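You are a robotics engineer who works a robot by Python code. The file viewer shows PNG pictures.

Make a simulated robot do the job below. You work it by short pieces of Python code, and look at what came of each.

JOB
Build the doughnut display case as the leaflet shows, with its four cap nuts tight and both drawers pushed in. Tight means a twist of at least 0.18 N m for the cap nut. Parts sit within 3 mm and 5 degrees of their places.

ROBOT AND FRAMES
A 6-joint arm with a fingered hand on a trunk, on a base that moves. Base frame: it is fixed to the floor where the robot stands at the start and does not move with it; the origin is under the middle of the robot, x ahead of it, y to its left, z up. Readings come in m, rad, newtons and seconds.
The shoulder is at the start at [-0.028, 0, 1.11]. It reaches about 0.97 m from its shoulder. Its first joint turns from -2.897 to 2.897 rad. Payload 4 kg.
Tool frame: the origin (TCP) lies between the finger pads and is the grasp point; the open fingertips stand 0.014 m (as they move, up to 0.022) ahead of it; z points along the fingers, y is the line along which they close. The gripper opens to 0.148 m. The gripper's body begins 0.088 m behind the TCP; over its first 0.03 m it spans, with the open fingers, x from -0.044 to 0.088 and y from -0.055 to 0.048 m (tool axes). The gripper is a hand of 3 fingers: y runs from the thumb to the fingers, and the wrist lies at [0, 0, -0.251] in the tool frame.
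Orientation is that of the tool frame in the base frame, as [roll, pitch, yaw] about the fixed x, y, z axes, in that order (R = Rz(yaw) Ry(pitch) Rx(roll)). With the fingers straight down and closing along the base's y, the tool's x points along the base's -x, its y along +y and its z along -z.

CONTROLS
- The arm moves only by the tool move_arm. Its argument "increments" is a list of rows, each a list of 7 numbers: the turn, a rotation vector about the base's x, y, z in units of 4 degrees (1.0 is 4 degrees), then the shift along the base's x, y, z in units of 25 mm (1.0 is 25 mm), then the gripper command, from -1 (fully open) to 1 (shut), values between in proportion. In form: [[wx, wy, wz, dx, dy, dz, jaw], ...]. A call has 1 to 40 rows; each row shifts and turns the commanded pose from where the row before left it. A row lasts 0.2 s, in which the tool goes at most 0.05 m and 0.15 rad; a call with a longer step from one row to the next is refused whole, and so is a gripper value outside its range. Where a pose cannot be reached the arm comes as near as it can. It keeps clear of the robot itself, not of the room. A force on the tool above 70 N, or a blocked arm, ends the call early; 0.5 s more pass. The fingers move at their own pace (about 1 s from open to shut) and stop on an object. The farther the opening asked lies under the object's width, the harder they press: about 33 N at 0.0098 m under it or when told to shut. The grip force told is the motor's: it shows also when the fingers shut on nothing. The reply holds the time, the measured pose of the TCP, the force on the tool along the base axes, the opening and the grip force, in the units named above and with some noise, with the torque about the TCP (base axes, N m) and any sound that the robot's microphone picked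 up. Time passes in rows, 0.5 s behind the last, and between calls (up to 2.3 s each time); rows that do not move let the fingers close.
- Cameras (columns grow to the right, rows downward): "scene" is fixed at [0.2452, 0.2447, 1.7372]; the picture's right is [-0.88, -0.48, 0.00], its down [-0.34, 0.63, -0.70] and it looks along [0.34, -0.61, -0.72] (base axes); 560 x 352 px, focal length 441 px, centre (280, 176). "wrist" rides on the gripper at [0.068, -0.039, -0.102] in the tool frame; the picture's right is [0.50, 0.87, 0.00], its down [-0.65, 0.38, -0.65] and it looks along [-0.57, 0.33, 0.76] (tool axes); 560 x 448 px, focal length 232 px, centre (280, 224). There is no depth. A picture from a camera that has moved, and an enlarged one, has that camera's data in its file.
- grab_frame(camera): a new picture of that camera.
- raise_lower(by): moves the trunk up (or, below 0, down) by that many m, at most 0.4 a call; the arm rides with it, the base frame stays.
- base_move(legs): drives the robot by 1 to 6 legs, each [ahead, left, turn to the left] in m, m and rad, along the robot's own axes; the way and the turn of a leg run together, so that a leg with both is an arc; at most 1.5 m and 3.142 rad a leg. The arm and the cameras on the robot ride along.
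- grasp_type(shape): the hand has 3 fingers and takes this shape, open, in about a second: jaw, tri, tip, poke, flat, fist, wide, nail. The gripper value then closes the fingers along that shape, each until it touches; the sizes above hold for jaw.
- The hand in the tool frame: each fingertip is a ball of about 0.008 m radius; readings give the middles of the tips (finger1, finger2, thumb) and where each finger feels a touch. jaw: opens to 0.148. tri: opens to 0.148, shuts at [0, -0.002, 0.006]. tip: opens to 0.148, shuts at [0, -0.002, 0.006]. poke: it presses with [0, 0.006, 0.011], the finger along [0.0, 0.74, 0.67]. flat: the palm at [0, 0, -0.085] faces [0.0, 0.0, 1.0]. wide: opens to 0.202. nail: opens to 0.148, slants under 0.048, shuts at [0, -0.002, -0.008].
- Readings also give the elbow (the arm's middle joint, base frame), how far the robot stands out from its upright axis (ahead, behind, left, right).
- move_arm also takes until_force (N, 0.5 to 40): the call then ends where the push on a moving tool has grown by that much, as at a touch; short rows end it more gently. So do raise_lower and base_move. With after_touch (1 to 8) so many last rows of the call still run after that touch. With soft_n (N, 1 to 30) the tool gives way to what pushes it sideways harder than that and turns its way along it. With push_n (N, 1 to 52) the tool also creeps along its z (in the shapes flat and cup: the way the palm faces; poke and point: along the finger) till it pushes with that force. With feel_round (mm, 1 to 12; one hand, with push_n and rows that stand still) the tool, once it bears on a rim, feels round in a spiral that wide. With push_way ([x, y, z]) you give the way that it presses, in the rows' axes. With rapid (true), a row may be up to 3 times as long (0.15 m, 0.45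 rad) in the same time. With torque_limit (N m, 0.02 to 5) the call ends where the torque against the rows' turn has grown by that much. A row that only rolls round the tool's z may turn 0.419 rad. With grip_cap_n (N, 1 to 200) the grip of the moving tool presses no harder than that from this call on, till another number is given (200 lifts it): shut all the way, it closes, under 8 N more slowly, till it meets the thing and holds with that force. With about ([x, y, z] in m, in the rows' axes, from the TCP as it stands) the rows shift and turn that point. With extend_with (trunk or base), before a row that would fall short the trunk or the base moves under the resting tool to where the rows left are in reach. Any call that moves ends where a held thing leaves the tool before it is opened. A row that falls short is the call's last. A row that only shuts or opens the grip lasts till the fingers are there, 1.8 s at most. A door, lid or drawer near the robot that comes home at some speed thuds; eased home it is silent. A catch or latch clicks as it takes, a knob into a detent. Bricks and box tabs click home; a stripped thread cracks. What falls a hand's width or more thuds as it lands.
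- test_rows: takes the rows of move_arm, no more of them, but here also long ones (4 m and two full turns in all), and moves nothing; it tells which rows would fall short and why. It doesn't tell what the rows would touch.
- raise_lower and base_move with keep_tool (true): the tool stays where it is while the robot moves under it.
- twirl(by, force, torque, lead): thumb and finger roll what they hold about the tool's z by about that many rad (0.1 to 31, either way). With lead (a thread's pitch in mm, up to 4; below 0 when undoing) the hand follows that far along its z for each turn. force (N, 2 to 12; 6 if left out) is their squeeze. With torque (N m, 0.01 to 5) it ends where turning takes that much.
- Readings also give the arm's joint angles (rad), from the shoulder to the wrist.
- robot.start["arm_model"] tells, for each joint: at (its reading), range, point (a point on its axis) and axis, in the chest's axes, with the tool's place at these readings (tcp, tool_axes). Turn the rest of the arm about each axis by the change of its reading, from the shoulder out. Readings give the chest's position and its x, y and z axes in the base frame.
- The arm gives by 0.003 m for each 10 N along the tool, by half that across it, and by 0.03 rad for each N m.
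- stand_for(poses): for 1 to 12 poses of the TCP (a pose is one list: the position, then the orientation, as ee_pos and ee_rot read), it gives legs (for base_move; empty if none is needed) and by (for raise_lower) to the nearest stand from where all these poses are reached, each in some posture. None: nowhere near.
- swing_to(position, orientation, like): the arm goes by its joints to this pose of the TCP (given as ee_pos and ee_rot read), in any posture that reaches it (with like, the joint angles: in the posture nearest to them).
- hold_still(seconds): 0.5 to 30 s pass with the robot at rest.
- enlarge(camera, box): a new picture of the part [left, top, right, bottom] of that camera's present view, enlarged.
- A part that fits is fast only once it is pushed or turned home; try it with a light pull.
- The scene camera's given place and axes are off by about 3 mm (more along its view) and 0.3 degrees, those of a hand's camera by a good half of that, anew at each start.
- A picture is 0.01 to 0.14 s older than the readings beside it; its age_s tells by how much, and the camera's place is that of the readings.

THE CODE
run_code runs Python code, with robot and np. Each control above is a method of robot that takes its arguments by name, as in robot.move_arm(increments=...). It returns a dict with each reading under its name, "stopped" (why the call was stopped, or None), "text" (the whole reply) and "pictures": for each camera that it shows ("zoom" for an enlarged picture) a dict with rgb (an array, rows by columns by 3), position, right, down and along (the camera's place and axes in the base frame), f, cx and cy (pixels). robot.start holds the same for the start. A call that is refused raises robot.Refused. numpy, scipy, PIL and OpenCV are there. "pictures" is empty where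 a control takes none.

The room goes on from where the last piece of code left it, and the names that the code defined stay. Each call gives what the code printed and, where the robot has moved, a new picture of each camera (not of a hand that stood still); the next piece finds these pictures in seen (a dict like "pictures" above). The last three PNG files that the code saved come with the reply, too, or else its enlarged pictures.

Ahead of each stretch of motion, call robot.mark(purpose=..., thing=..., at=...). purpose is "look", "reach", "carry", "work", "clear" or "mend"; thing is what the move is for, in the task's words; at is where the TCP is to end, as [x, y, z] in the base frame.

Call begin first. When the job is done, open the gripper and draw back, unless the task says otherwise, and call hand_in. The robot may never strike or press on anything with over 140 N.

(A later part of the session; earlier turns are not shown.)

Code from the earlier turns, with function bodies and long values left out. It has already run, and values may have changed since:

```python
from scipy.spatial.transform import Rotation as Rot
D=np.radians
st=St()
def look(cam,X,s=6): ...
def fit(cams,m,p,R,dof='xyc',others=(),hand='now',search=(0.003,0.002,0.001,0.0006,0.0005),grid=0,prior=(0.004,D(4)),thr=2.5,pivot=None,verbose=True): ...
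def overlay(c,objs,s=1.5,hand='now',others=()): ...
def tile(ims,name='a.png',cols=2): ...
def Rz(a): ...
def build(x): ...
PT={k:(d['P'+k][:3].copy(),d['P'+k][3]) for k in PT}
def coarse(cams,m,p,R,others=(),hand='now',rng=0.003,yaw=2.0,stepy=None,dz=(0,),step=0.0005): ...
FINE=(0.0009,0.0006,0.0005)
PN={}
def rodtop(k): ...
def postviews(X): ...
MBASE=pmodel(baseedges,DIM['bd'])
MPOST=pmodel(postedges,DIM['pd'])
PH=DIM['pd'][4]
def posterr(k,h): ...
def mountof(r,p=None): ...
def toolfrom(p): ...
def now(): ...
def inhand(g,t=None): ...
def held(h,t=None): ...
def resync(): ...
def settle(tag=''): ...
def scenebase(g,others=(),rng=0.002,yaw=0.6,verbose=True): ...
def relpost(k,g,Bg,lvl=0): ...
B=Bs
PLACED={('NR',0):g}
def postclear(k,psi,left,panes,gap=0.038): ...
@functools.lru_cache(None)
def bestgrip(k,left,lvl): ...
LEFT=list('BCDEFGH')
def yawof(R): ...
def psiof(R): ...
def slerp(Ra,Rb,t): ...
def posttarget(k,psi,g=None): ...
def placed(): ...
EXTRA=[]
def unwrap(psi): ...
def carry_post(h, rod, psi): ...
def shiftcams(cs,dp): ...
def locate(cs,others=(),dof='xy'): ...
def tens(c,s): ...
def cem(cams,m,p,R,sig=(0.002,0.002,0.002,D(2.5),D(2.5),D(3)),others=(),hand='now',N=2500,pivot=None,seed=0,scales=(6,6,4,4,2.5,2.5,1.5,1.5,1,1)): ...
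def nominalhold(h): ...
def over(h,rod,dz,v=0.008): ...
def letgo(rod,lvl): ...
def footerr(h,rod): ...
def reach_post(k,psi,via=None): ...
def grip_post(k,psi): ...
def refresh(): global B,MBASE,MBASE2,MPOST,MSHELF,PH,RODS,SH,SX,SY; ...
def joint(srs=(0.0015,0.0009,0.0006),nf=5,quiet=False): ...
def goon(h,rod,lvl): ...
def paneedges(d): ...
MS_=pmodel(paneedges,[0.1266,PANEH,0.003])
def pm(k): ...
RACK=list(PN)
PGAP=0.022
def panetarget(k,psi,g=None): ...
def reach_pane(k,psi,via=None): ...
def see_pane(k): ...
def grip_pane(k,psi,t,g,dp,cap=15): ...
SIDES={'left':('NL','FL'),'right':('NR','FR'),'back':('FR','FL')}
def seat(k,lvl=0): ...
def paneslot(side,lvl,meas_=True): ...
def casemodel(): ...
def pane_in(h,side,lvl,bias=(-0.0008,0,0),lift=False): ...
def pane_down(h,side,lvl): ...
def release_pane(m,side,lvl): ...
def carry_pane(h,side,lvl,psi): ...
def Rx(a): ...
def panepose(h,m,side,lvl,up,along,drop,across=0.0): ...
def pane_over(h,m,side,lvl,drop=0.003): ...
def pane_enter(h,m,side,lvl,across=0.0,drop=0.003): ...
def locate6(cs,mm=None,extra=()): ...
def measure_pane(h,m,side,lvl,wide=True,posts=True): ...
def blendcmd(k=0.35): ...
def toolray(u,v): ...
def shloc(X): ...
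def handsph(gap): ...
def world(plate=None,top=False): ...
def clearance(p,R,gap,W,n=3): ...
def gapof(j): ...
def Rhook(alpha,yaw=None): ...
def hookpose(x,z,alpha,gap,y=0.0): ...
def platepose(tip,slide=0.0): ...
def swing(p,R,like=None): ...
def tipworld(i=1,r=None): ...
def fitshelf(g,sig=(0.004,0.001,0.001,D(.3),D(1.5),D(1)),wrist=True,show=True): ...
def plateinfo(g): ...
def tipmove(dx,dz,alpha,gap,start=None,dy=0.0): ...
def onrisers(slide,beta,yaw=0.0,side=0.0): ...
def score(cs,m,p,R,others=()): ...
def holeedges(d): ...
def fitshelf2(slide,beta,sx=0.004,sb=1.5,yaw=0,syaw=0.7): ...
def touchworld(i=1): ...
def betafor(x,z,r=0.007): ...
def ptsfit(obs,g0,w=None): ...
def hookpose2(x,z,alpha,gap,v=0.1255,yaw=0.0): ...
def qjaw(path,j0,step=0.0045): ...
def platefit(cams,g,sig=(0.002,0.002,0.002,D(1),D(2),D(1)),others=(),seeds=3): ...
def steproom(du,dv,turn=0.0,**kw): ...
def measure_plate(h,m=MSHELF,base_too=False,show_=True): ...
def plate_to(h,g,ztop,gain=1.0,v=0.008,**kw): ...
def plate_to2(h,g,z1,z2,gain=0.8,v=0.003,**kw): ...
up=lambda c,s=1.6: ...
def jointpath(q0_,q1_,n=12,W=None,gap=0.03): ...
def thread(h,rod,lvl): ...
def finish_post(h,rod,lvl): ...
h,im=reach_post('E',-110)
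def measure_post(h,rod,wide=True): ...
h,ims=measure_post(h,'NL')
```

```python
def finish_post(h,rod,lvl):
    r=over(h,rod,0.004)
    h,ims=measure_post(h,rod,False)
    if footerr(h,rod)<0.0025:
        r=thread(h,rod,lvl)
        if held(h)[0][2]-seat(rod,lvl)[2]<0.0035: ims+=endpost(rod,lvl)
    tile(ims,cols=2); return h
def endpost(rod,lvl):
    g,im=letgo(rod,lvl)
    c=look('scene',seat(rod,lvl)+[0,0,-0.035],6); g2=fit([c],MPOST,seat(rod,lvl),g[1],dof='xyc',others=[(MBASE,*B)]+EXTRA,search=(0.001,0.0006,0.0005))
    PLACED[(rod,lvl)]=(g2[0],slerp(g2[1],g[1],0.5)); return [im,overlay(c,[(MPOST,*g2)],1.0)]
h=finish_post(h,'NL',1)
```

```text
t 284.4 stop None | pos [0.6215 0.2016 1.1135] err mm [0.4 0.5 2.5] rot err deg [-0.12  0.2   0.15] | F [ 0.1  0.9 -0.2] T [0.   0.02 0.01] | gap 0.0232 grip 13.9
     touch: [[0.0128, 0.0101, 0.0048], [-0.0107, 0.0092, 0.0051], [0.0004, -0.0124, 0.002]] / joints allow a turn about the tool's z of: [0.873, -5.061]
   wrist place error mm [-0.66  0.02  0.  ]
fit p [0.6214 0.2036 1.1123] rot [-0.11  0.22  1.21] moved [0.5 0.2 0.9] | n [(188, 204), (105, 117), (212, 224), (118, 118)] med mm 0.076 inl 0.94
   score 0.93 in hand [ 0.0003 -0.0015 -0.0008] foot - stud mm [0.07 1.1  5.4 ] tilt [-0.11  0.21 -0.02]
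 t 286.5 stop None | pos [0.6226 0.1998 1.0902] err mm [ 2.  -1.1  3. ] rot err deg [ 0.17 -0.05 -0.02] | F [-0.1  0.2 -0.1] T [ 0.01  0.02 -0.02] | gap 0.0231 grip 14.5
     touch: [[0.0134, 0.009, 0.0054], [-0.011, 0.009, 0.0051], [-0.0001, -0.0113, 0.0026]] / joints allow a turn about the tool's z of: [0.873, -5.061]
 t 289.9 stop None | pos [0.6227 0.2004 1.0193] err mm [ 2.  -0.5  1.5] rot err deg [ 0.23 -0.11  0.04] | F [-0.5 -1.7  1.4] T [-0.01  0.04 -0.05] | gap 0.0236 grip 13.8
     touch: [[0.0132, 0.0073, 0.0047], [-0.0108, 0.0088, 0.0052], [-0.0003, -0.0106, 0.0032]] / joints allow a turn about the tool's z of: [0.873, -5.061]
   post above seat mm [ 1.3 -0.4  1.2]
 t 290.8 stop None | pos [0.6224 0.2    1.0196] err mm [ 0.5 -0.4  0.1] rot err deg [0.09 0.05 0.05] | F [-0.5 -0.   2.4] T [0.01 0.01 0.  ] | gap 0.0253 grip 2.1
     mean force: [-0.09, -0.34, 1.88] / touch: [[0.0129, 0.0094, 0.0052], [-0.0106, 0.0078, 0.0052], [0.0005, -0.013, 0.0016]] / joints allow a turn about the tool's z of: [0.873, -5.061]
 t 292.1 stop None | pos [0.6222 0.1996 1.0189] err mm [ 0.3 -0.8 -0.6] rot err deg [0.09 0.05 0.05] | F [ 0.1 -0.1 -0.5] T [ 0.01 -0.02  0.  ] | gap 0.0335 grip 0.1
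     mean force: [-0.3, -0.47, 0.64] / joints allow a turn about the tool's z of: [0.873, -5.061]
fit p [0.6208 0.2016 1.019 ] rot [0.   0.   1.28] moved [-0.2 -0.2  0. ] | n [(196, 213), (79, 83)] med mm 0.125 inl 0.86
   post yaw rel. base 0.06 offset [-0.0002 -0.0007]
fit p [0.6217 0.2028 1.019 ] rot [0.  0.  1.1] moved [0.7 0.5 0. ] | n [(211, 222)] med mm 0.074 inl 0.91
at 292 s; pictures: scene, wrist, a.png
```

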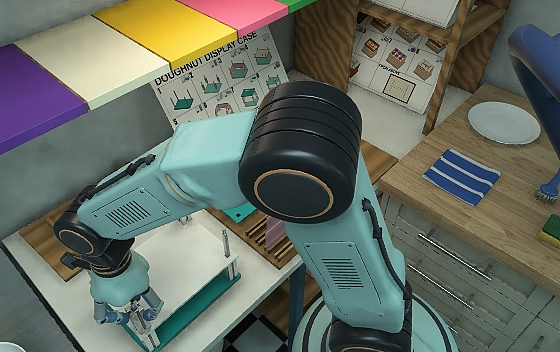

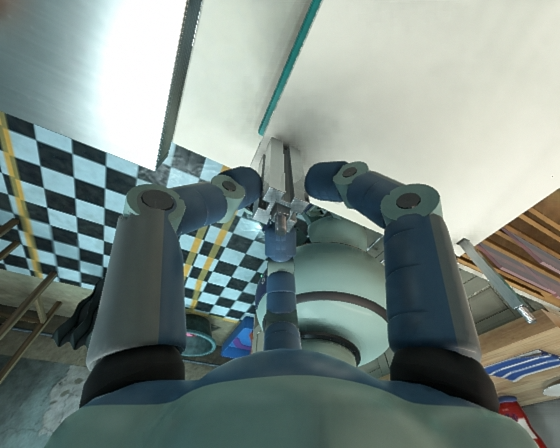

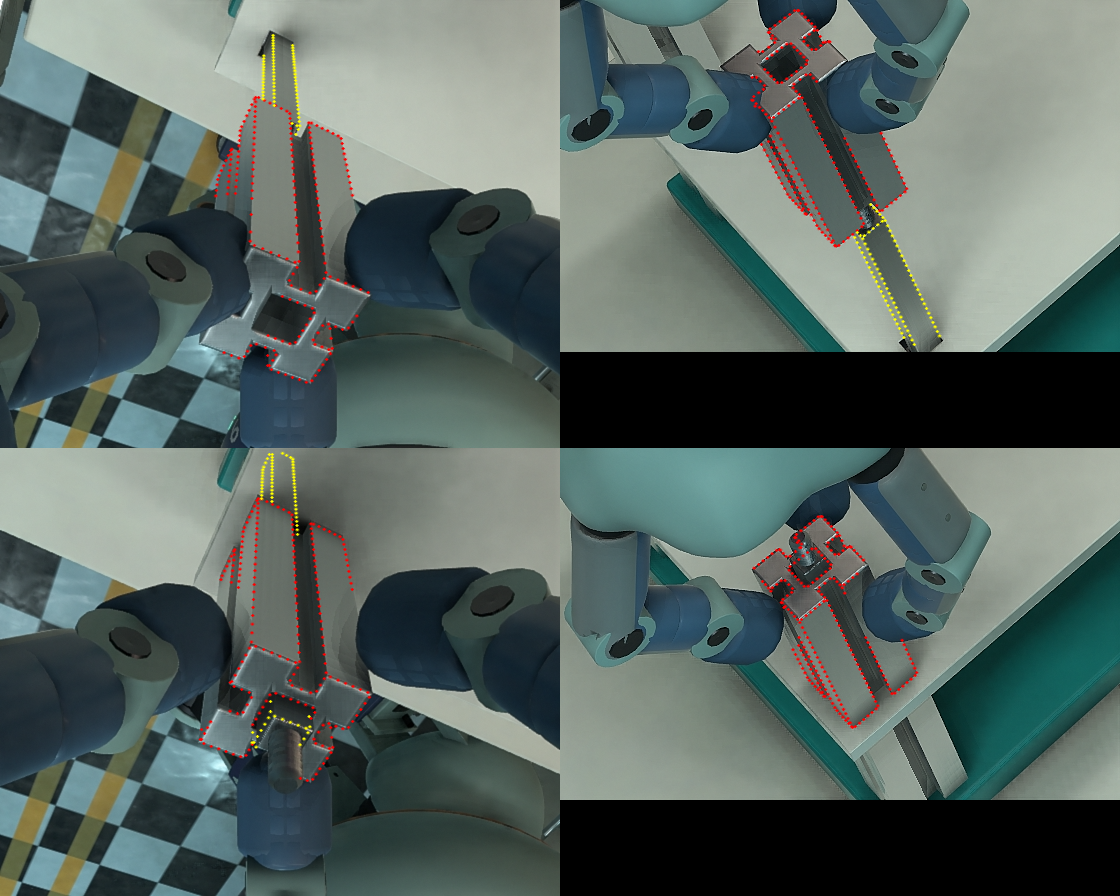

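```python
h,im=reach_post('H',-86)
h=carry_post(h,'NR',-90)
h,ims=measure_post(h,'NR'); tile([im]+ims,cols=3)
```

```text
rows 18 ik err 0.0 wall shelf clear 0.077 q end [2.14 0.59 0.   1.78 0.16 0.85 0.74] margin [0.72 1.4  0.   0.37 2.69 1.   0.91]
 t 296.1 stop None | pos [ 0.6985 -0.3202  0.9609] err mm [ 2.5 -0.8 -2.8] rot err deg [ 0.08  0.12 -0.3 ] | F [-1.1  0.2 -0.2] T [-0.03 -0.01  0.02] | gap 0.0385 grip 0.1
     joints allow a turn about the tool's z of: [2.269, -3.665]
fit p [ 0.6968 -0.3189  0.94  ] rot [0.  0.  3.5] moved [-0.1 -0.3  0. ] | n [(250, 256)] med mm 0.097 inl 0.91
   map - seen mm [-0.9  0.3  0. ]
 t 297.4 stop None | pos [ 0.6961 -0.3203  0.9436] err mm [ 0.2 -0.9  2.9] rot err deg [-0.2  -0.13  0.27] | F [ 0.2  0.1 -0.8] T [-0.01  0.01  0.  ] | gap 0.0385 grip 0.0
     joints allow a turn about the tool's z of: [2.269, -3.665]
 t 298.6 stop None | pos [ 0.6964 -0.3204  0.9436] err mm [ 0.4 -1.   2.9] rot err deg [-0.31 -0.25  0.27] | F [ 0.5  0.1 -0.5] T [-0.03 -0.06  0.01] | gap 0.0228 grip 14.6
     mean force: [0.27, 0.09, 0.35] / touch: [[0.0118, 0.0081, 0.0057], [-0.0128, 0.0091, 0.0046], [-0.0009, -0.0125, 0.0045]] / joints allow a turn about the tool's z of: [2.269, -3.665]
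[[0.0173, 0.0087, 0.0058], [-0.0179, 0.0089, 0.0063], [0.0002, -0.0174, 0.0046]]
fit p [ 0.696  -0.3188  0.9406] rot [ 0.52 -0.78  2.58] moved [-0.  -0.1  0. ] | n [(197, 208)] med mm 0.077 inl 0.9
   in hand [ 0.0001 -0.0004  0.0019]
rows 14 ik err 0.0 wall shelf clear 0.075 q end [ 1.57 -0.09  0.    2.09  0.15  1.15  1.39] margin [0.71 1.37 0.   0.47 2.7  0.83 1.61]
 t 301.7 stop None | pos [ 0.6247 -0.0174  1.123 ] err mm [-0.9 -3.8  2.2] rot err deg [-0.39  0.28  0.16] | F [-0.6 -0.6 -0.6] T [ 0.02 -0.03  0.  ] | gap 0.023 grip 13.7
     touch: [[0.0119, 0.009, 0.0056], [-0.0121, 0.0087, 0.0059], [-0.0002, -0.0108, 0.0056]] / joints allow a turn about the tool's z of: [1.571, -4.363]
   wrist place error mm [2.43 0.51 0.  ]
fit p [ 0.6228 -0.0174  1.1202] rot [1.06 0.49 2.54] moved [ 0. -0.  0.] | n [(178, 197), (99, 113), (197, 212), (73, 80)] med mm 0.1 inl 0.87
fit p [ 0.6228 -0.0174  1.1202] rot [1.06 0.49 2.54] moved [ 0. -0.  0.] | n [(178, 197), (99, 113), (197, 212), (73, 80)] med mm 0.1 inl 0.87
   score 0.9 in hand [-0.0009  0.0015  0.0035] foot - stud mm [-3.41 -2.85 13.29] tilt [1.05 0.5  1.32]
at 302 s; pictures: scene, wrist, a.png
```

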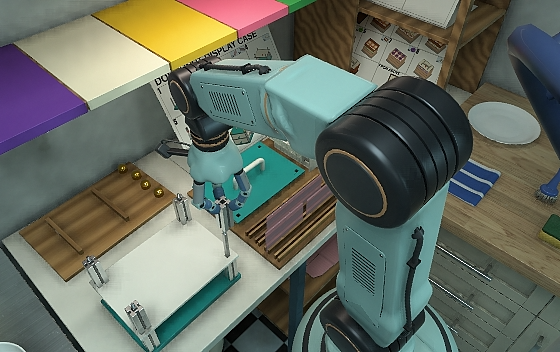

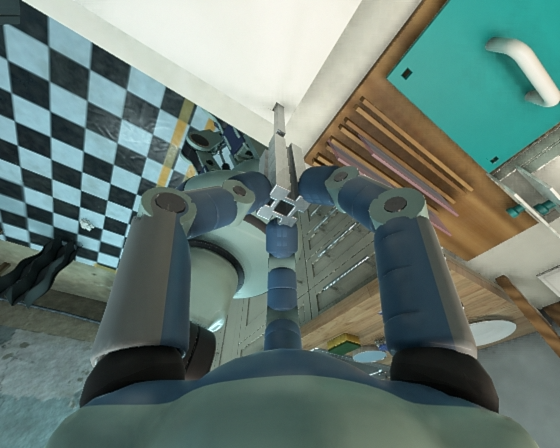

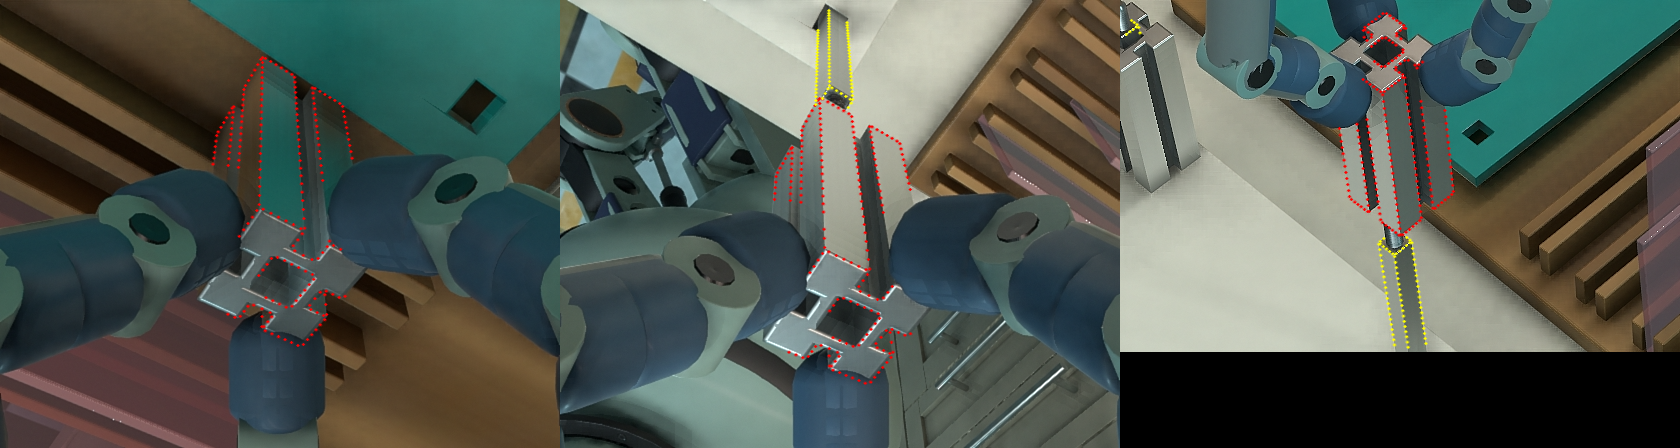

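```python
def locate(cs,others=(),dof='xy'):
    cw=[c for c in cs if c['kind']=='wrist']; mm=casemodel(); ex=[o for o in others if o[0] is MPOST and o[1][2]>1.05]
    gb=coarse(cw,mm,*B,others=ex,rng=0.003,yaw=0); gb=fit(cw,mm,*gb,dof=dof,others=ex,search=FINE,verbose=False)
    dp=B[0]-gb[0]; shiftcams(cs,dp); print('   wrist place error mm',np.round(dp*1000,2)); return dp
h,ims=measure_post(h,'NR')
h=finish_post(h,'NR',1)
```

```text
wrist place error mm [2.19 0.31 0.  ]
fit p [ 0.6227 -0.0174  1.1203] rot [1.14 0.44 2.31] moved [-0. -0. -0.] | n [(187, 200), (103, 114), (201, 213), (68, 78)] med mm 0.086 inl 0.89
fit p [ 0.6227 -0.0174  1.1203] rot [1.14 0.44 2.31] moved [-0.  -0.  -0.1] | n [(188, 200), (103, 114), (202, 213), (68, 78)] med mm 0.087 inl 0.89
   score 0.92 in hand [-0.0008  0.0014  0.0034] foot - stud mm [-3.49 -2.81 13.43] tilt [1.14 0.45 1.09]
 t 302.8 stop None | pos [ 0.628  -0.0129  1.1151] err mm [ 1.6 -1.1  0.9] rot err deg [0.25 0.03 0.12] | F [ 1.2  0.6 -1.4] T [-0.01  0.01 -0.01] | gap 0.0228 grip 14.3
     touch: [[0.0117, 0.0095, 0.0066], [-0.0111, 0.0102, 0.0046], [-0.0008, -0.0112, 0.0049]] / joints allow a turn about the tool's z of: [1.571, -4.363]
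   wrist place error mm [-0.85 -0.64  0.  ]
fit p [ 0.627  -0.0143  1.1111] rot [ 0.44 -0.03 -0.04] moved [-0.1 -0.2  0. ] | n [(179, 190), (112, 117), (188, 203), (67, 83)] med mm 0.077 inl 0.95
   score 0.92 in hand [-0.0009  0.0015  0.0034] foot - stud mm [ 1.41 -0.47  4.2 ] tilt [ 0.44 -0.02 -1.26]
 t 304.5 stop None | pos [ 0.627  -0.0101  1.0925] err mm [0.5 1.5 1.3] rot err deg [ 0.01 -0.22 -0.15] | F [ 0.5 -0.6 -0.6] T [-0.06 -0.02  0.05] | gap 0.0234 grip 14.0
     touch: [[0.0123, 0.0103, 0.0053], [-0.0118, 0.0098, 0.0058], [0.0003, -0.0109, 0.0032]] / joints allow a turn about the tool's z of: [1.571, -4.363]
 t 307.9 stop None | pos [ 0.6273 -0.0115  1.0237] err mm [0.8 0.  1.9] rot err deg [ 0.19 -0.27 -0.1 ] | F [-1.  -1.4 -0.6] T [ 0.01  0.01 -0.02] | gap 0.0226 grip 11.4
     touch: [[0.0121, 0.0081, 0.0062], [-0.0119, 0.0094, 0.0043], [0.0005, -0.0106, 0.004]] / joints allow a turn about the tool's z of: [1.571, -4.363]
   post above seat mm [ 0.4  0.9 -0.1]
 t 308.5 stop None | pos [ 0.6272 -0.0118  1.0242] err mm [ 0.4 -1.1  1.9] rot err deg [ 0.08 -0.02  0.12] | F [-0.2 -2.   0.5] T [ 0.   -0.01  0.01] | gap 0.0228 grip 2.8
     mean force: [-0.1, -1.58, 0.35] / touch: [[0.0126, 0.0086, 0.0061], [-0.0117, 0.0089, 0.0065], [-0.0005, -0.0112, 0.0053]] / joints allow a turn about the tool's z of: [1.571, -4.363]
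 t 309.6 stop None | pos [ 0.6273 -0.0113  1.0239] err mm [ 0.5 -0.7  1.6] rot err deg [ 0.08 -0.02  0.12] | F [-0.7 -0.3 -0.5] T [-0.02  0.    0.  ] | gap 0.033 grip 0.0
     mean force: [-0.16, -0.62, 0.4] / joints allow a turn about the tool's z of: [1.571, -4.363]
fit p [ 0.6258 -0.0132  1.019 ] rot [0.   0.   1.28] moved [0.1 0.  0. ] | n [(200, 224), (79, 85)] med mm 0.108 inl 0.86
   post yaw rel. base 0.06 offset [0.0001 0.    ]
fit p [ 0.6265 -0.013   1.019 ] rot [0.   0.   1.32] moved [0.9 0.3 0. ] | n [(223, 231)] med mm 0.091 inl 0.89
at 310 s; pictures: scene, wrist, a.png
```

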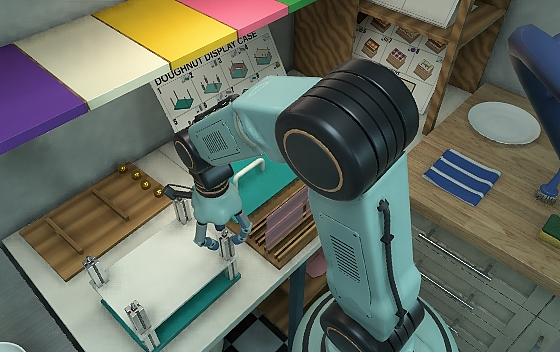

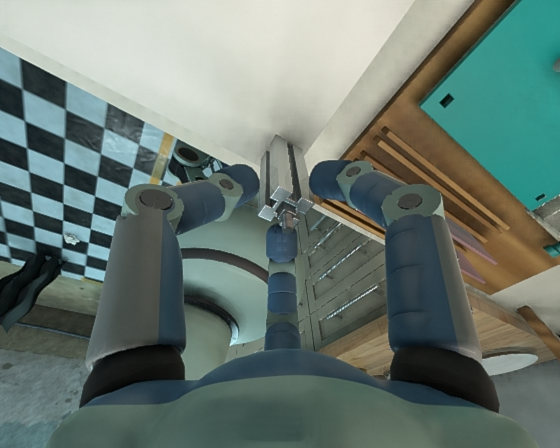

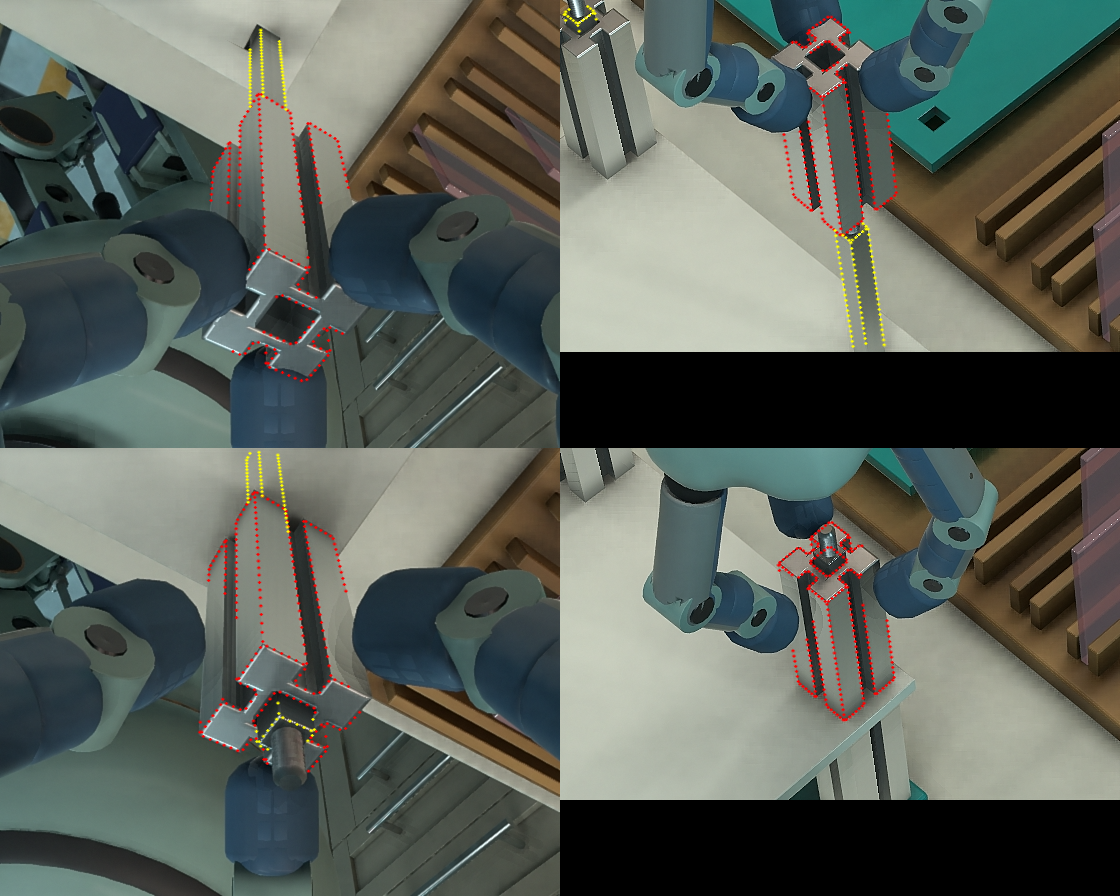

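```python
print(PGAP,SIDES)
t,g,dp,ims=reach_pane('S3l',0); tile(ims,cols=2)
```

```text
0.022 {'left': ('NL', 'FL'), 'right': ('NR', 'FR'), 'back': ('FR', 'FL')}
rows 16 ik err 0.0 wall shelf clear 0.125 q end [ 1.97  0.27  0.    2.27  0.22  0.67 -0.66] margin [0.88 1.42 0.   0.29 2.64 1.   1.57]
 t 313.3 stop None | pos [ 0.6131 -0.1785  0.9661] err mm [-0.5 -0.9  2.6] rot err deg [ 0.23 -0.15  0.23] | F [ 0.3  0.3 -0.4] T [-0.   -0.02  0.  ] | gap 0.0228 grip 0.1
     joints allow a turn about the tool's z of: [3.665, -2.269]
fit p [ 0.6122 -0.1773  0.9395] rot [ 0.    0.   -0.02] moved [ 0.2 -0.2  0. ] | n [(28, 85), (82, 129)] med mm 0.07 inl 0.95
   map - seen mm [-2.2 -0.3  0. ]
at 313 s; pictures: scene, wrist, a.png
```

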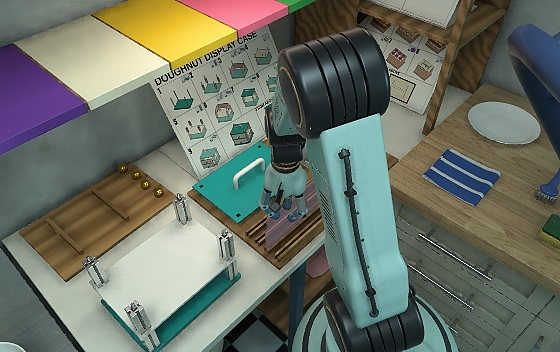

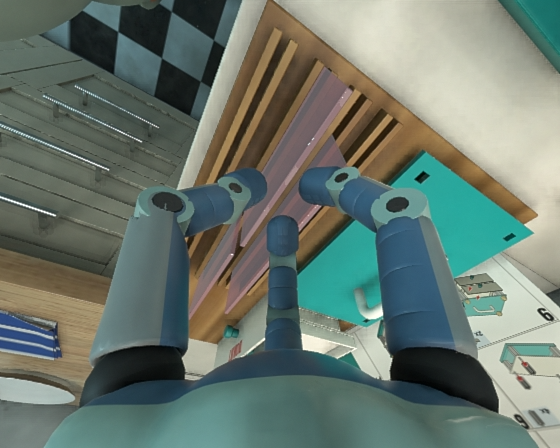

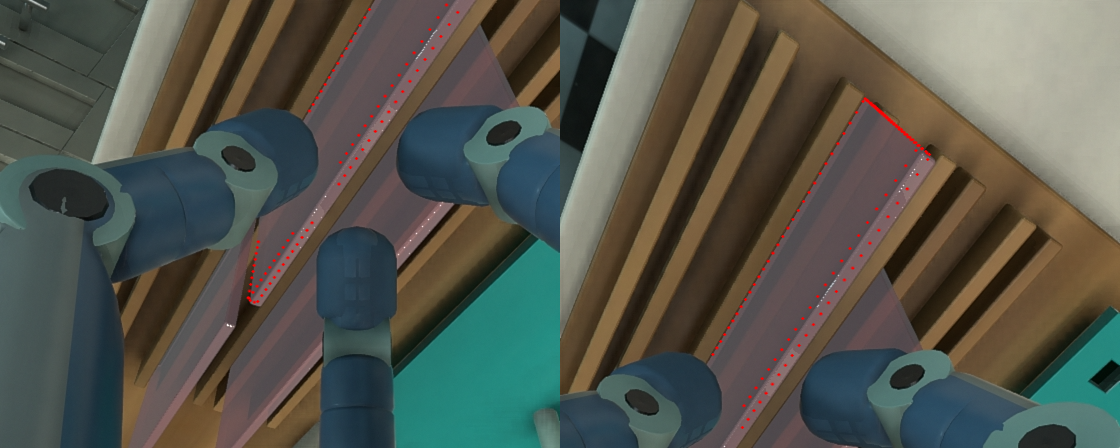

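```python
def see_pane(k):
    g=(PN[k][0],Rz(PN[k][2])); t=now(); cs=[look('wrist',g[0]+g[1]@[0,s*PN[k][1]*0.33,-0.015],2.5) for s in (-1,1)]
    oth=[(pm(j),PN[j][0],Rz(PN[j][2])) for j in RACK if j!=k]; best=None
    for dx in np.arange(-0.004,0.0061,0.001):
        g1=fit(cs,pm(k),g[0]+[dx,0,0],g[1],dof='xybc',others=oth,search=FINE,verbose=False,prior=(0.002,D(1))); s=score(cs,pm(k),*g1,oth)
        if best is None or s>best[0]: best=(s,g1)
    g=best[1]; dp=PN[k][0]-g[0]; dp[2]=0; print('   score',round(best[0],2),'map - seen mm',np.round(dp*1000,1),np.degrees(Rot.from_matrix(g[1]).as_rotvec()))
    return t,g,dp,[overlay(c,[(pm(k),*g)],1.0,others=oth) for c in cs]
t,g,dp,ims=see_pane('S3l'); tile(ims,cols=2)
```

```text
score 0.83 map - seen mm [-3.9 -0.2  0. ] [-0.0001 -0.0905 -0.0398]
at 313 s; pictures: a.png
```

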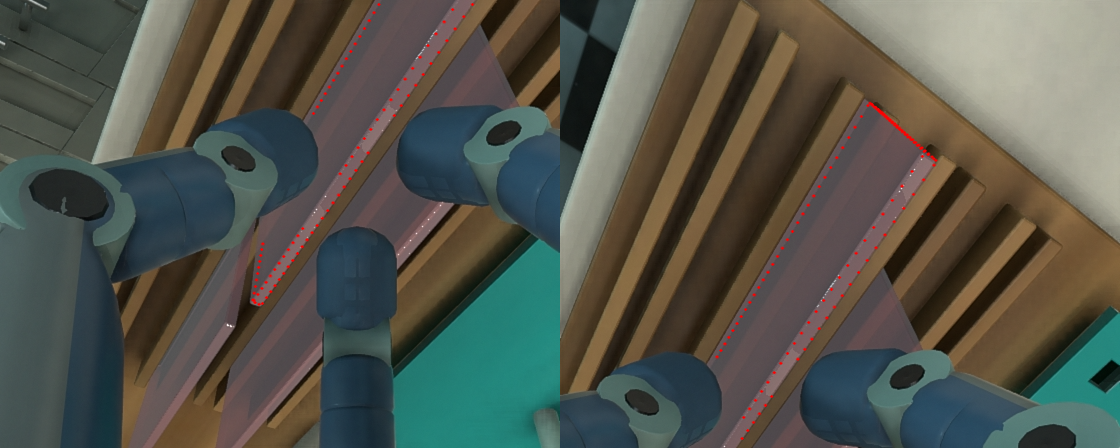

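```python
h,ims=grip_pane('S3l',0,t,g,dp,18); tile(ims,cols=2)
```

```text
t 314.9 stop None | pos [ 0.6169 -0.1783  0.9359] err mm [ 3.3 -0.7  0.4] rot err deg [-0.34 -0.21 -0.11] | F [0.8 0.1 0.2] T [ 0.   -0.01 -0.02] | gap 0.0228 grip 0.1
     joints allow a turn about the tool's z of: [3.665, -2.269]
 t 316.0 stop None | pos [ 0.6167 -0.1785  0.9354] err mm [ 3.1 -0.9 -0.1] rot err deg [-0.34 -0.21 -0.22] | F [-0.4 -0.2  0.5] T [-0.01  0.02  0.  ] | gap 0.0033 grip 9.8
     mean force: [-0.2, -0.15, 0.38] / touch: [-, -, [-0.0005, -0.007, 0.0065]] / joints allow a turn about the tool's z of: [3.665, -2.269]
[[0.0072, 0.0041, 0.0073], [-0.0058, 0.0034, 0.0062], [-0.0001, -0.0127, 0.0063]]
fit p [ 0.613  -0.1777  0.9399] rot [-0.05  0.14  0.04] moved [0.3 0.  0. ] | n [(59, 91), (108, 123)] med mm 0.072 inl 0.9
   in hand [-0.0009 -0.0036 -0.0051]
at 316 s; pictures: scene, wrist, a.png
```

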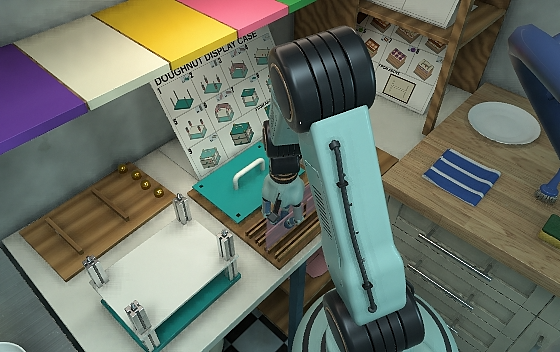

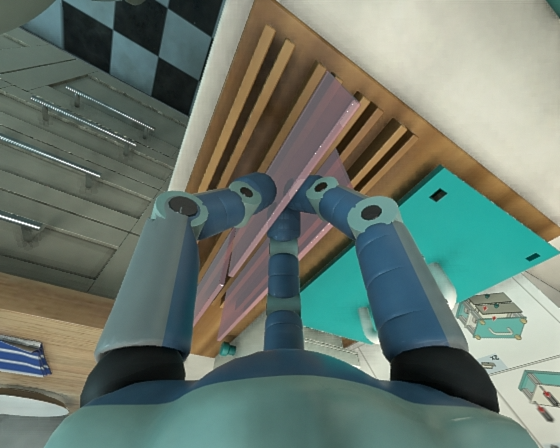

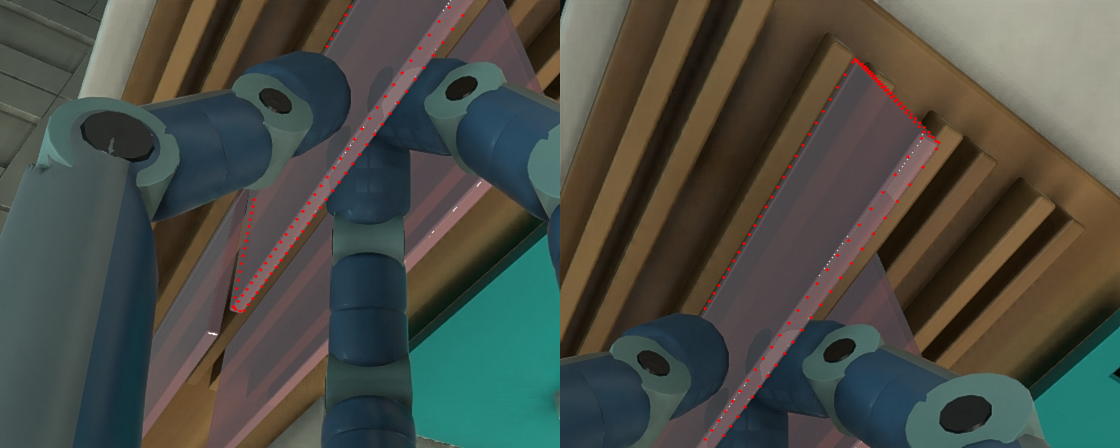

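```python
h=carry_pane(h,'left',1,-90)
h,e,ims=measure_pane(h,MS_,'left',1); tile(ims,cols=2)
```

```text
rows 17 ik err 0.0 wall shelf clear 0.039 q end [1.06 0.18 0.   1.74 0.14 1.17 1.93] margin [0.87 1.42 0.   0.28 2.63 0.78 1.07]
 t 320.1 stop None | pos [0.6966 0.1983 1.1052] err mm [2.8 0.  0.4] rot err deg [-0.    0.42  0.03] | F [1.  0.6 0. ] T [ 0.04 -0.01 -0.01] | gap 0.0036 grip 18.1
     touch: [-, -, [0.0008, -0.0063, 0.005]] / joints allow a turn about the tool's z of: [1.047, -4.887]
   wrist place error mm [-1.98  0.76  1.65] [-0.3  -0.53 -0.01]
   post NL offset mm [0.72 0.41] yaw -0.37
   post FL offset mm [ 0.17 -0.44] yaw -0.88
fit p [0.6938 0.2033 1.1122] rot [  1.18  -0.52 -88.02] moved [-0.2  0.3  1.1] | n [(74, 106), (87, 113), (109, 124), (119, 134)] med mm 0.149 inl 0.82
   in hand [-0.0009 -0.003  -0.0068] foot corners - groove mm (across, along, up) [[1.29, 1.83, 23.19], [-1.03, 1.78, 25.62]] tilt [1.1  0.41 1.05]
at 320 s; pictures: scene, wrist, a.png
```

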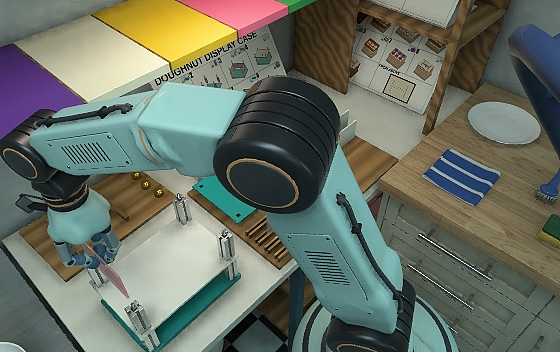

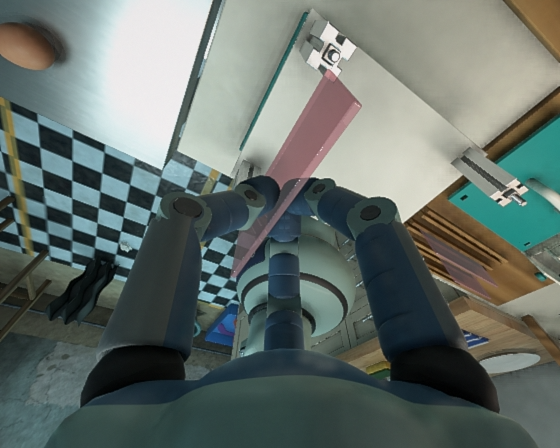

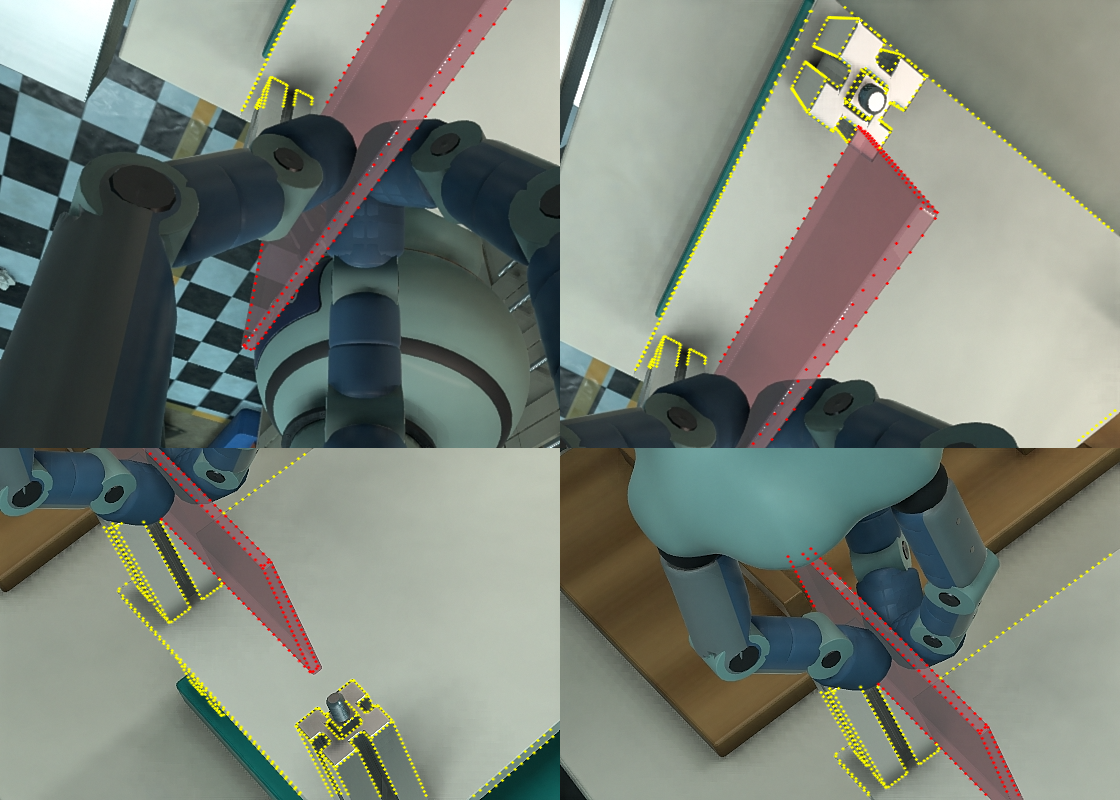

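```python
r=pane_over(h,MS_,'left',1)
h,e,ims=measure_pane(h,MS_,'left',1,wide=False); tile(ims,cols=2)
```

```text
t 321.6 stop None | pos [0.6983 0.1991 1.0847] err mm [ 2.8 -1.7 -2.3] rot err deg [0.17 0.53 0.17] | F [ 0.   0.6 -0.8] T [ 0.01 -0.01 -0.01] | gap 0.0036 grip 18.3
     touch: [-, -, [-0.0003, -0.006, 0.0052]] / joints allow a turn about the tool's z of: [1.047, -4.887]
   wrist place error mm [-2.77  0.45  0.01] [-0.13 -0.5   0.1 ]
   post NL offset mm [0.74 0.43] yaw -0.29
   post FL offset mm [ 0.23 -0.41] yaw -0.68
fit p [0.6969 0.2031 1.0921] rot [ -1.8    1.64 -88.76] moved [-0.2  0.2  0.4] | n [(83, 107), (88, 112), (116, 131), (130, 140)] med mm 0.102 inl 0.78
   in hand [-0.0011 -0.0032 -0.0071] foot corners - groove mm (across, along, up) [[1.37, 0.97, 6.69], [0.67, 0.88, 1.85]] tilt [-2.19 -0.09  0.32]
at 322 s; pictures: scene, wrist, a.png
```

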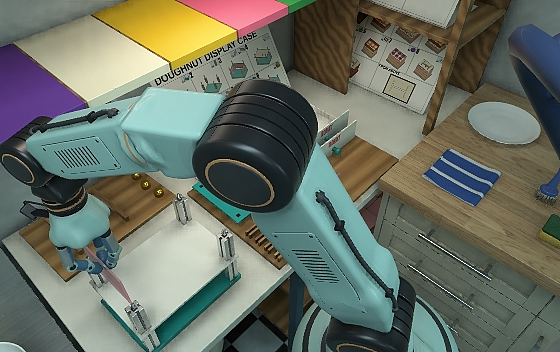

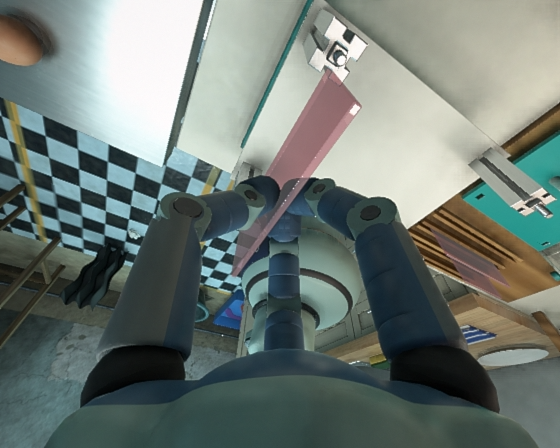

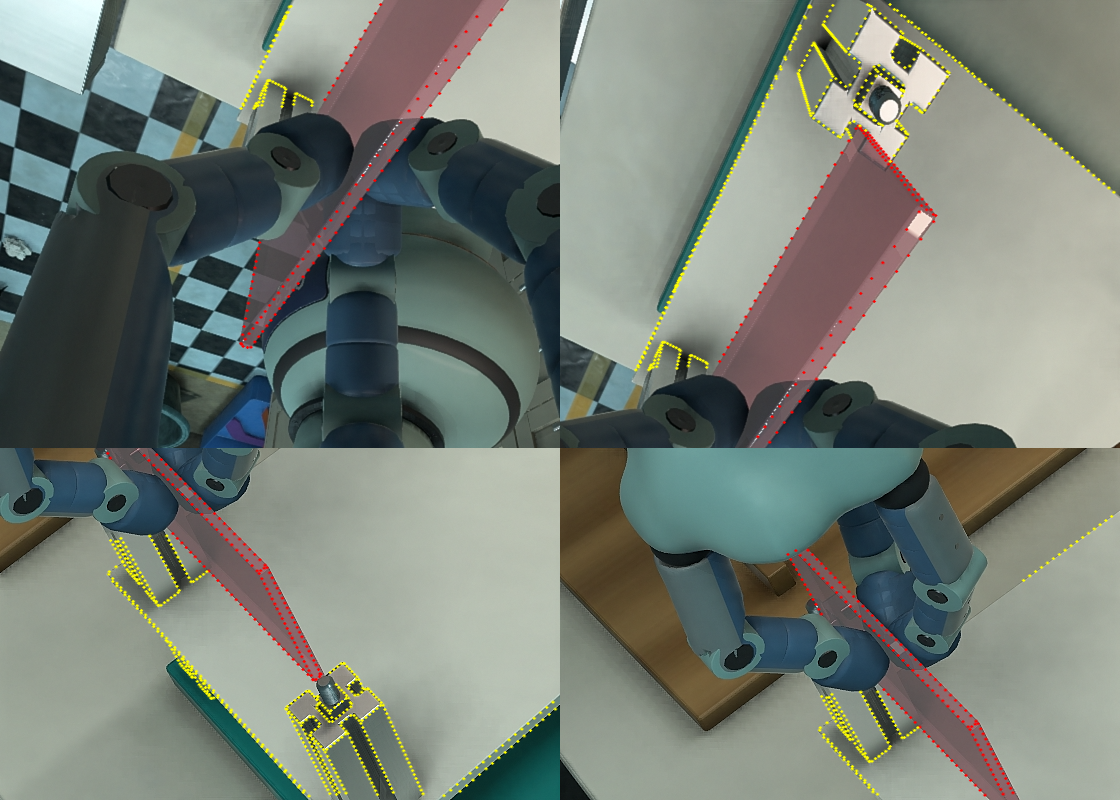

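```python
blendcmd(0.25)
r=pane_enter(h,MS_,'left',1)
h,e,ims=measure_pane(h,MS_,'left',1,wide=False); tile(ims,cols=2)
```

```text
t 323.8 stop None | pos [0.6958 0.1977 1.0684] err mm [ 2.  -2.9  0.7] rot err deg [ 0.1   0.48 -0.13] | F [-0.3  0.7 -0.2] T [0.02 0.03 0.01] | gap 0.0036 grip 17.9
     touch: [-, -, [0.0, -0.0063, 0.0045]] / joints allow a turn about the tool's z of: [1.047, -4.887]
   wrist place error mm [-2.46  0.91  0.25] [-0.47 -0.67  0.06]
   post NL offset mm [0.69 0.04] yaw 0.58
   post FL offset mm [ 0.31 -0.48] yaw -0.36
fit p [0.6944 0.2016 1.072 ] rot [  0.76   1.41 -88.68] moved [ 0.2 -1.  -1.6] | n [(74, 103), (86, 107), (93, 108), (110, 128)] med mm 0.086 inl 0.75
   in hand [-0.0008 -0.0023 -0.0056] foot corners - groove mm (across, along, up) [[0.94, 0.49, -15.44], [0.15, 0.48, -16.31]] tilt [-0.4   1.39  0.36]
at 324 s; pictures: scene, wrist, a.png
```

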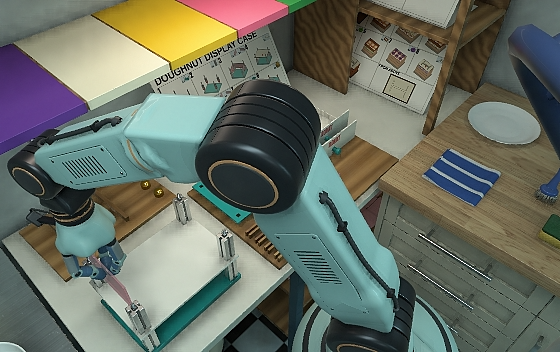

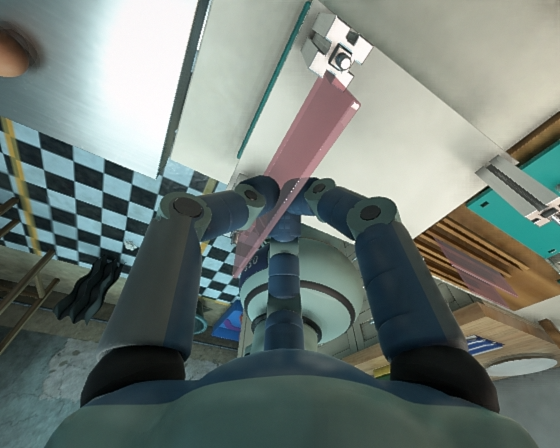

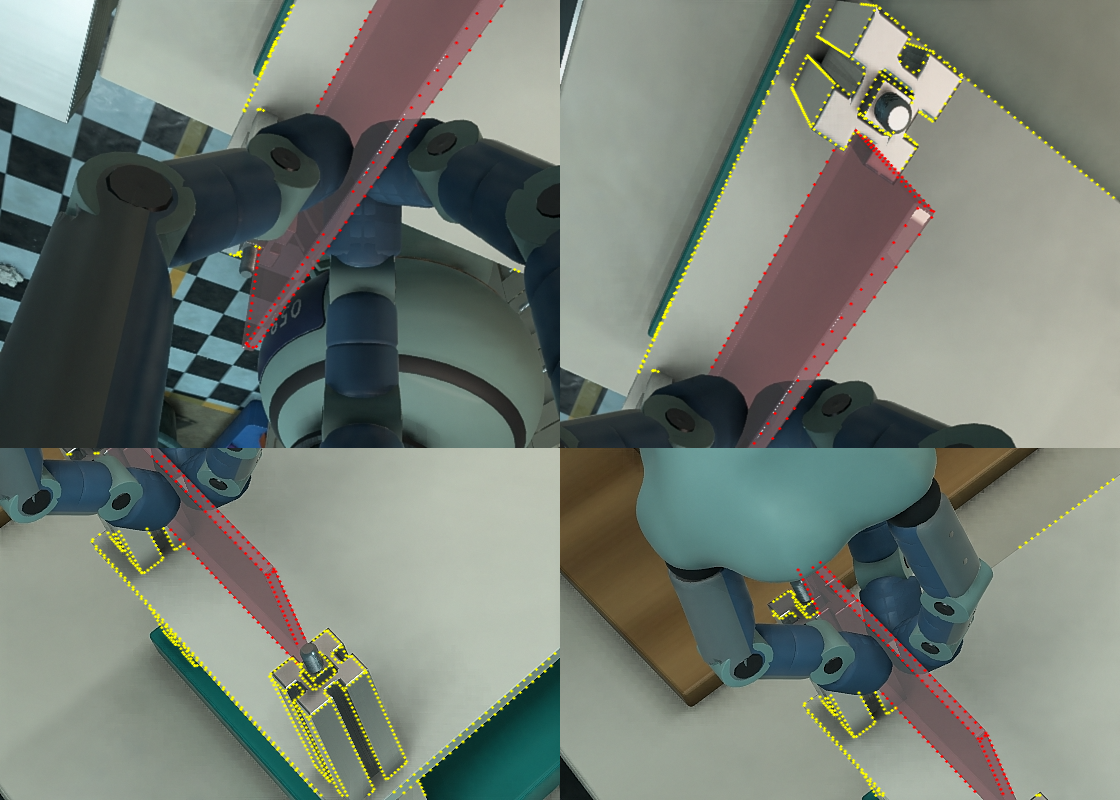

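```python
r,dz=pane_down(h,'left',1)
if dz<0.003:
    release_pane(MS_,'left',1)
    c,R=paneslot('left',1); cs=[look('scene',c+R@[0,s*0.05,-0.03],6) for s in (-1,1)]+[look('wrist',c+R@[0,0.05,-0.01],3)]
    tile([overlay(c_,[(MS_,c,R)],1.0,others=[(MPOST,*x) for x in PLACED.values()]) for c_ in cs],cols=3)
```

```text
t 326.9 stop stopped in row 13: the force on the tool changed by as much as was asked; the commanded pose now lies on the row's line, as far along as the tool got | pos [0.6939 0.2    1.0127] err mm [ 0.5 -1.2  3.5] rot err deg [0.55 0.66 0.11] | F [ 0.6 -0.2  1.6] T [ 0.02 -0.01  0.01] | gap 0.0037 grip 17.4
     touch: [-, -, [0.0002, -0.0061, 0.0047]] / joints allow a turn about the tool's z of: [1.047, -4.887] / stopped in row 13: the force on the tool changed by as much as was asked; the commanded pose now lies on the row's line, as far along as the tool got
   pane above seat mm [ 0.7  0.3 -0.8]
 t 327.9 stop None | pos [0.694  0.2    1.0124] err mm [ 0.1  0.  -0.3] rot err deg [0. 0. 0.] | F [-0.2  0.8  0.8] T [-0.02  0.04  0.01] | gap 0.023 grip 0.0
     mean force: [0.03, 0.1, 0.75] / joints allow a turn about the tool's z of: [1.047, -4.887]
at 328 s; pictures: scene, wrist, a.png
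```

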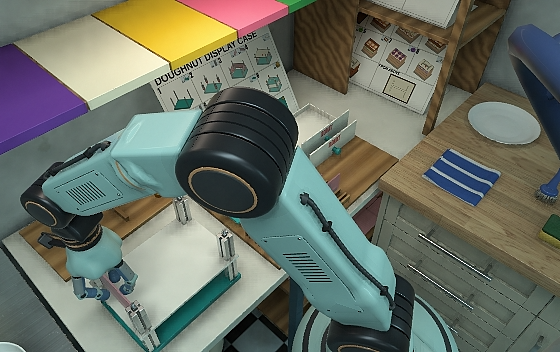

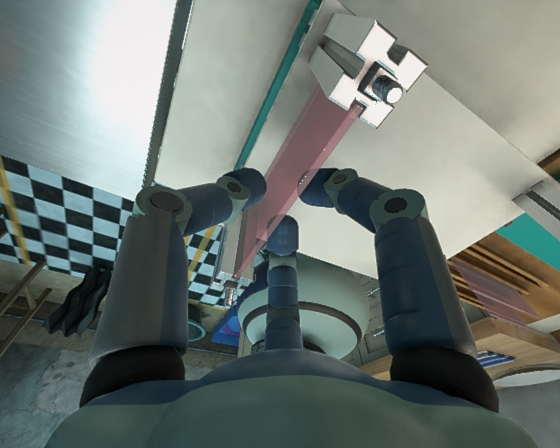

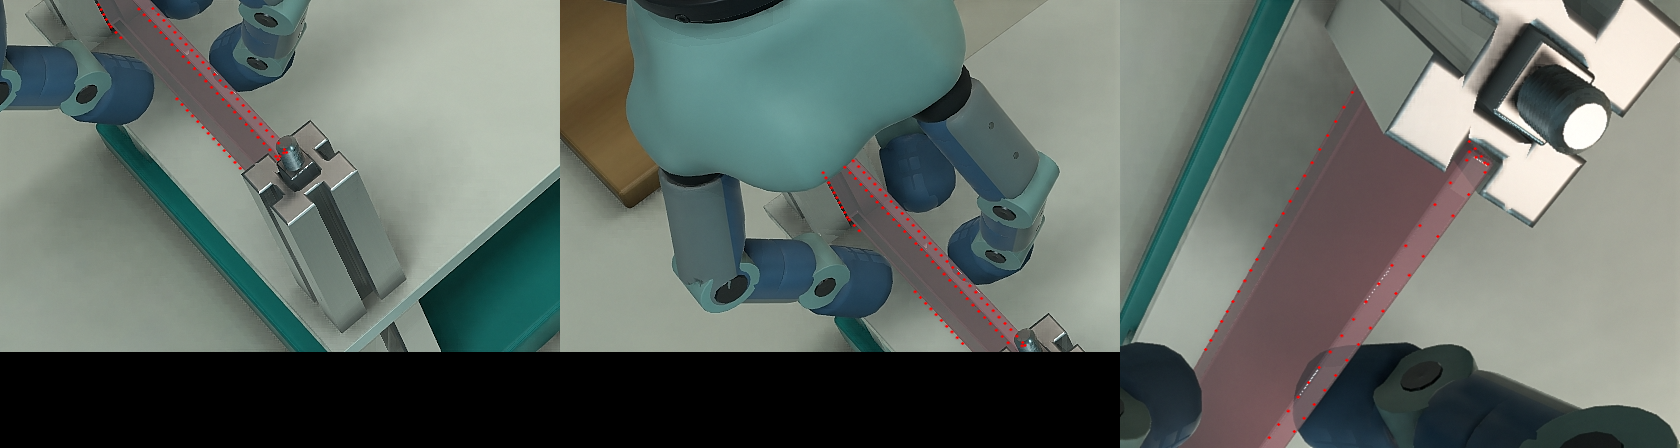

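```python
t,g,dp,ims=reach_pane('S3r',0); tile(ims,cols=2)
```

```text
rows 19 ik err 0.0 wall shelf clear 0.072 q end [ 2.25  0.47  0.    2.02  0.17  0.75 -0.89] margin [0.61 1.56 0.   0.49 2.69 0.88 1.02]
 t 332.2 stop None | pos [ 0.6137 -0.3164  0.9637] err mm [-0.1  1.   0.2] rot err deg [-0.    0.15  0.14] | F [ 0.3 -0.7  0.2] T [-0.01  0.01  0.01] | gap 0.0231 grip 0.1
     joints allow a turn about the tool's z of: [3.84, -2.094]
   score 0.87 map - seen mm [-3.9  0.1  0. ] [-0.0001  0.6841 -0.1123]
at 332 s; pictures: scene, wrist, a.png
```

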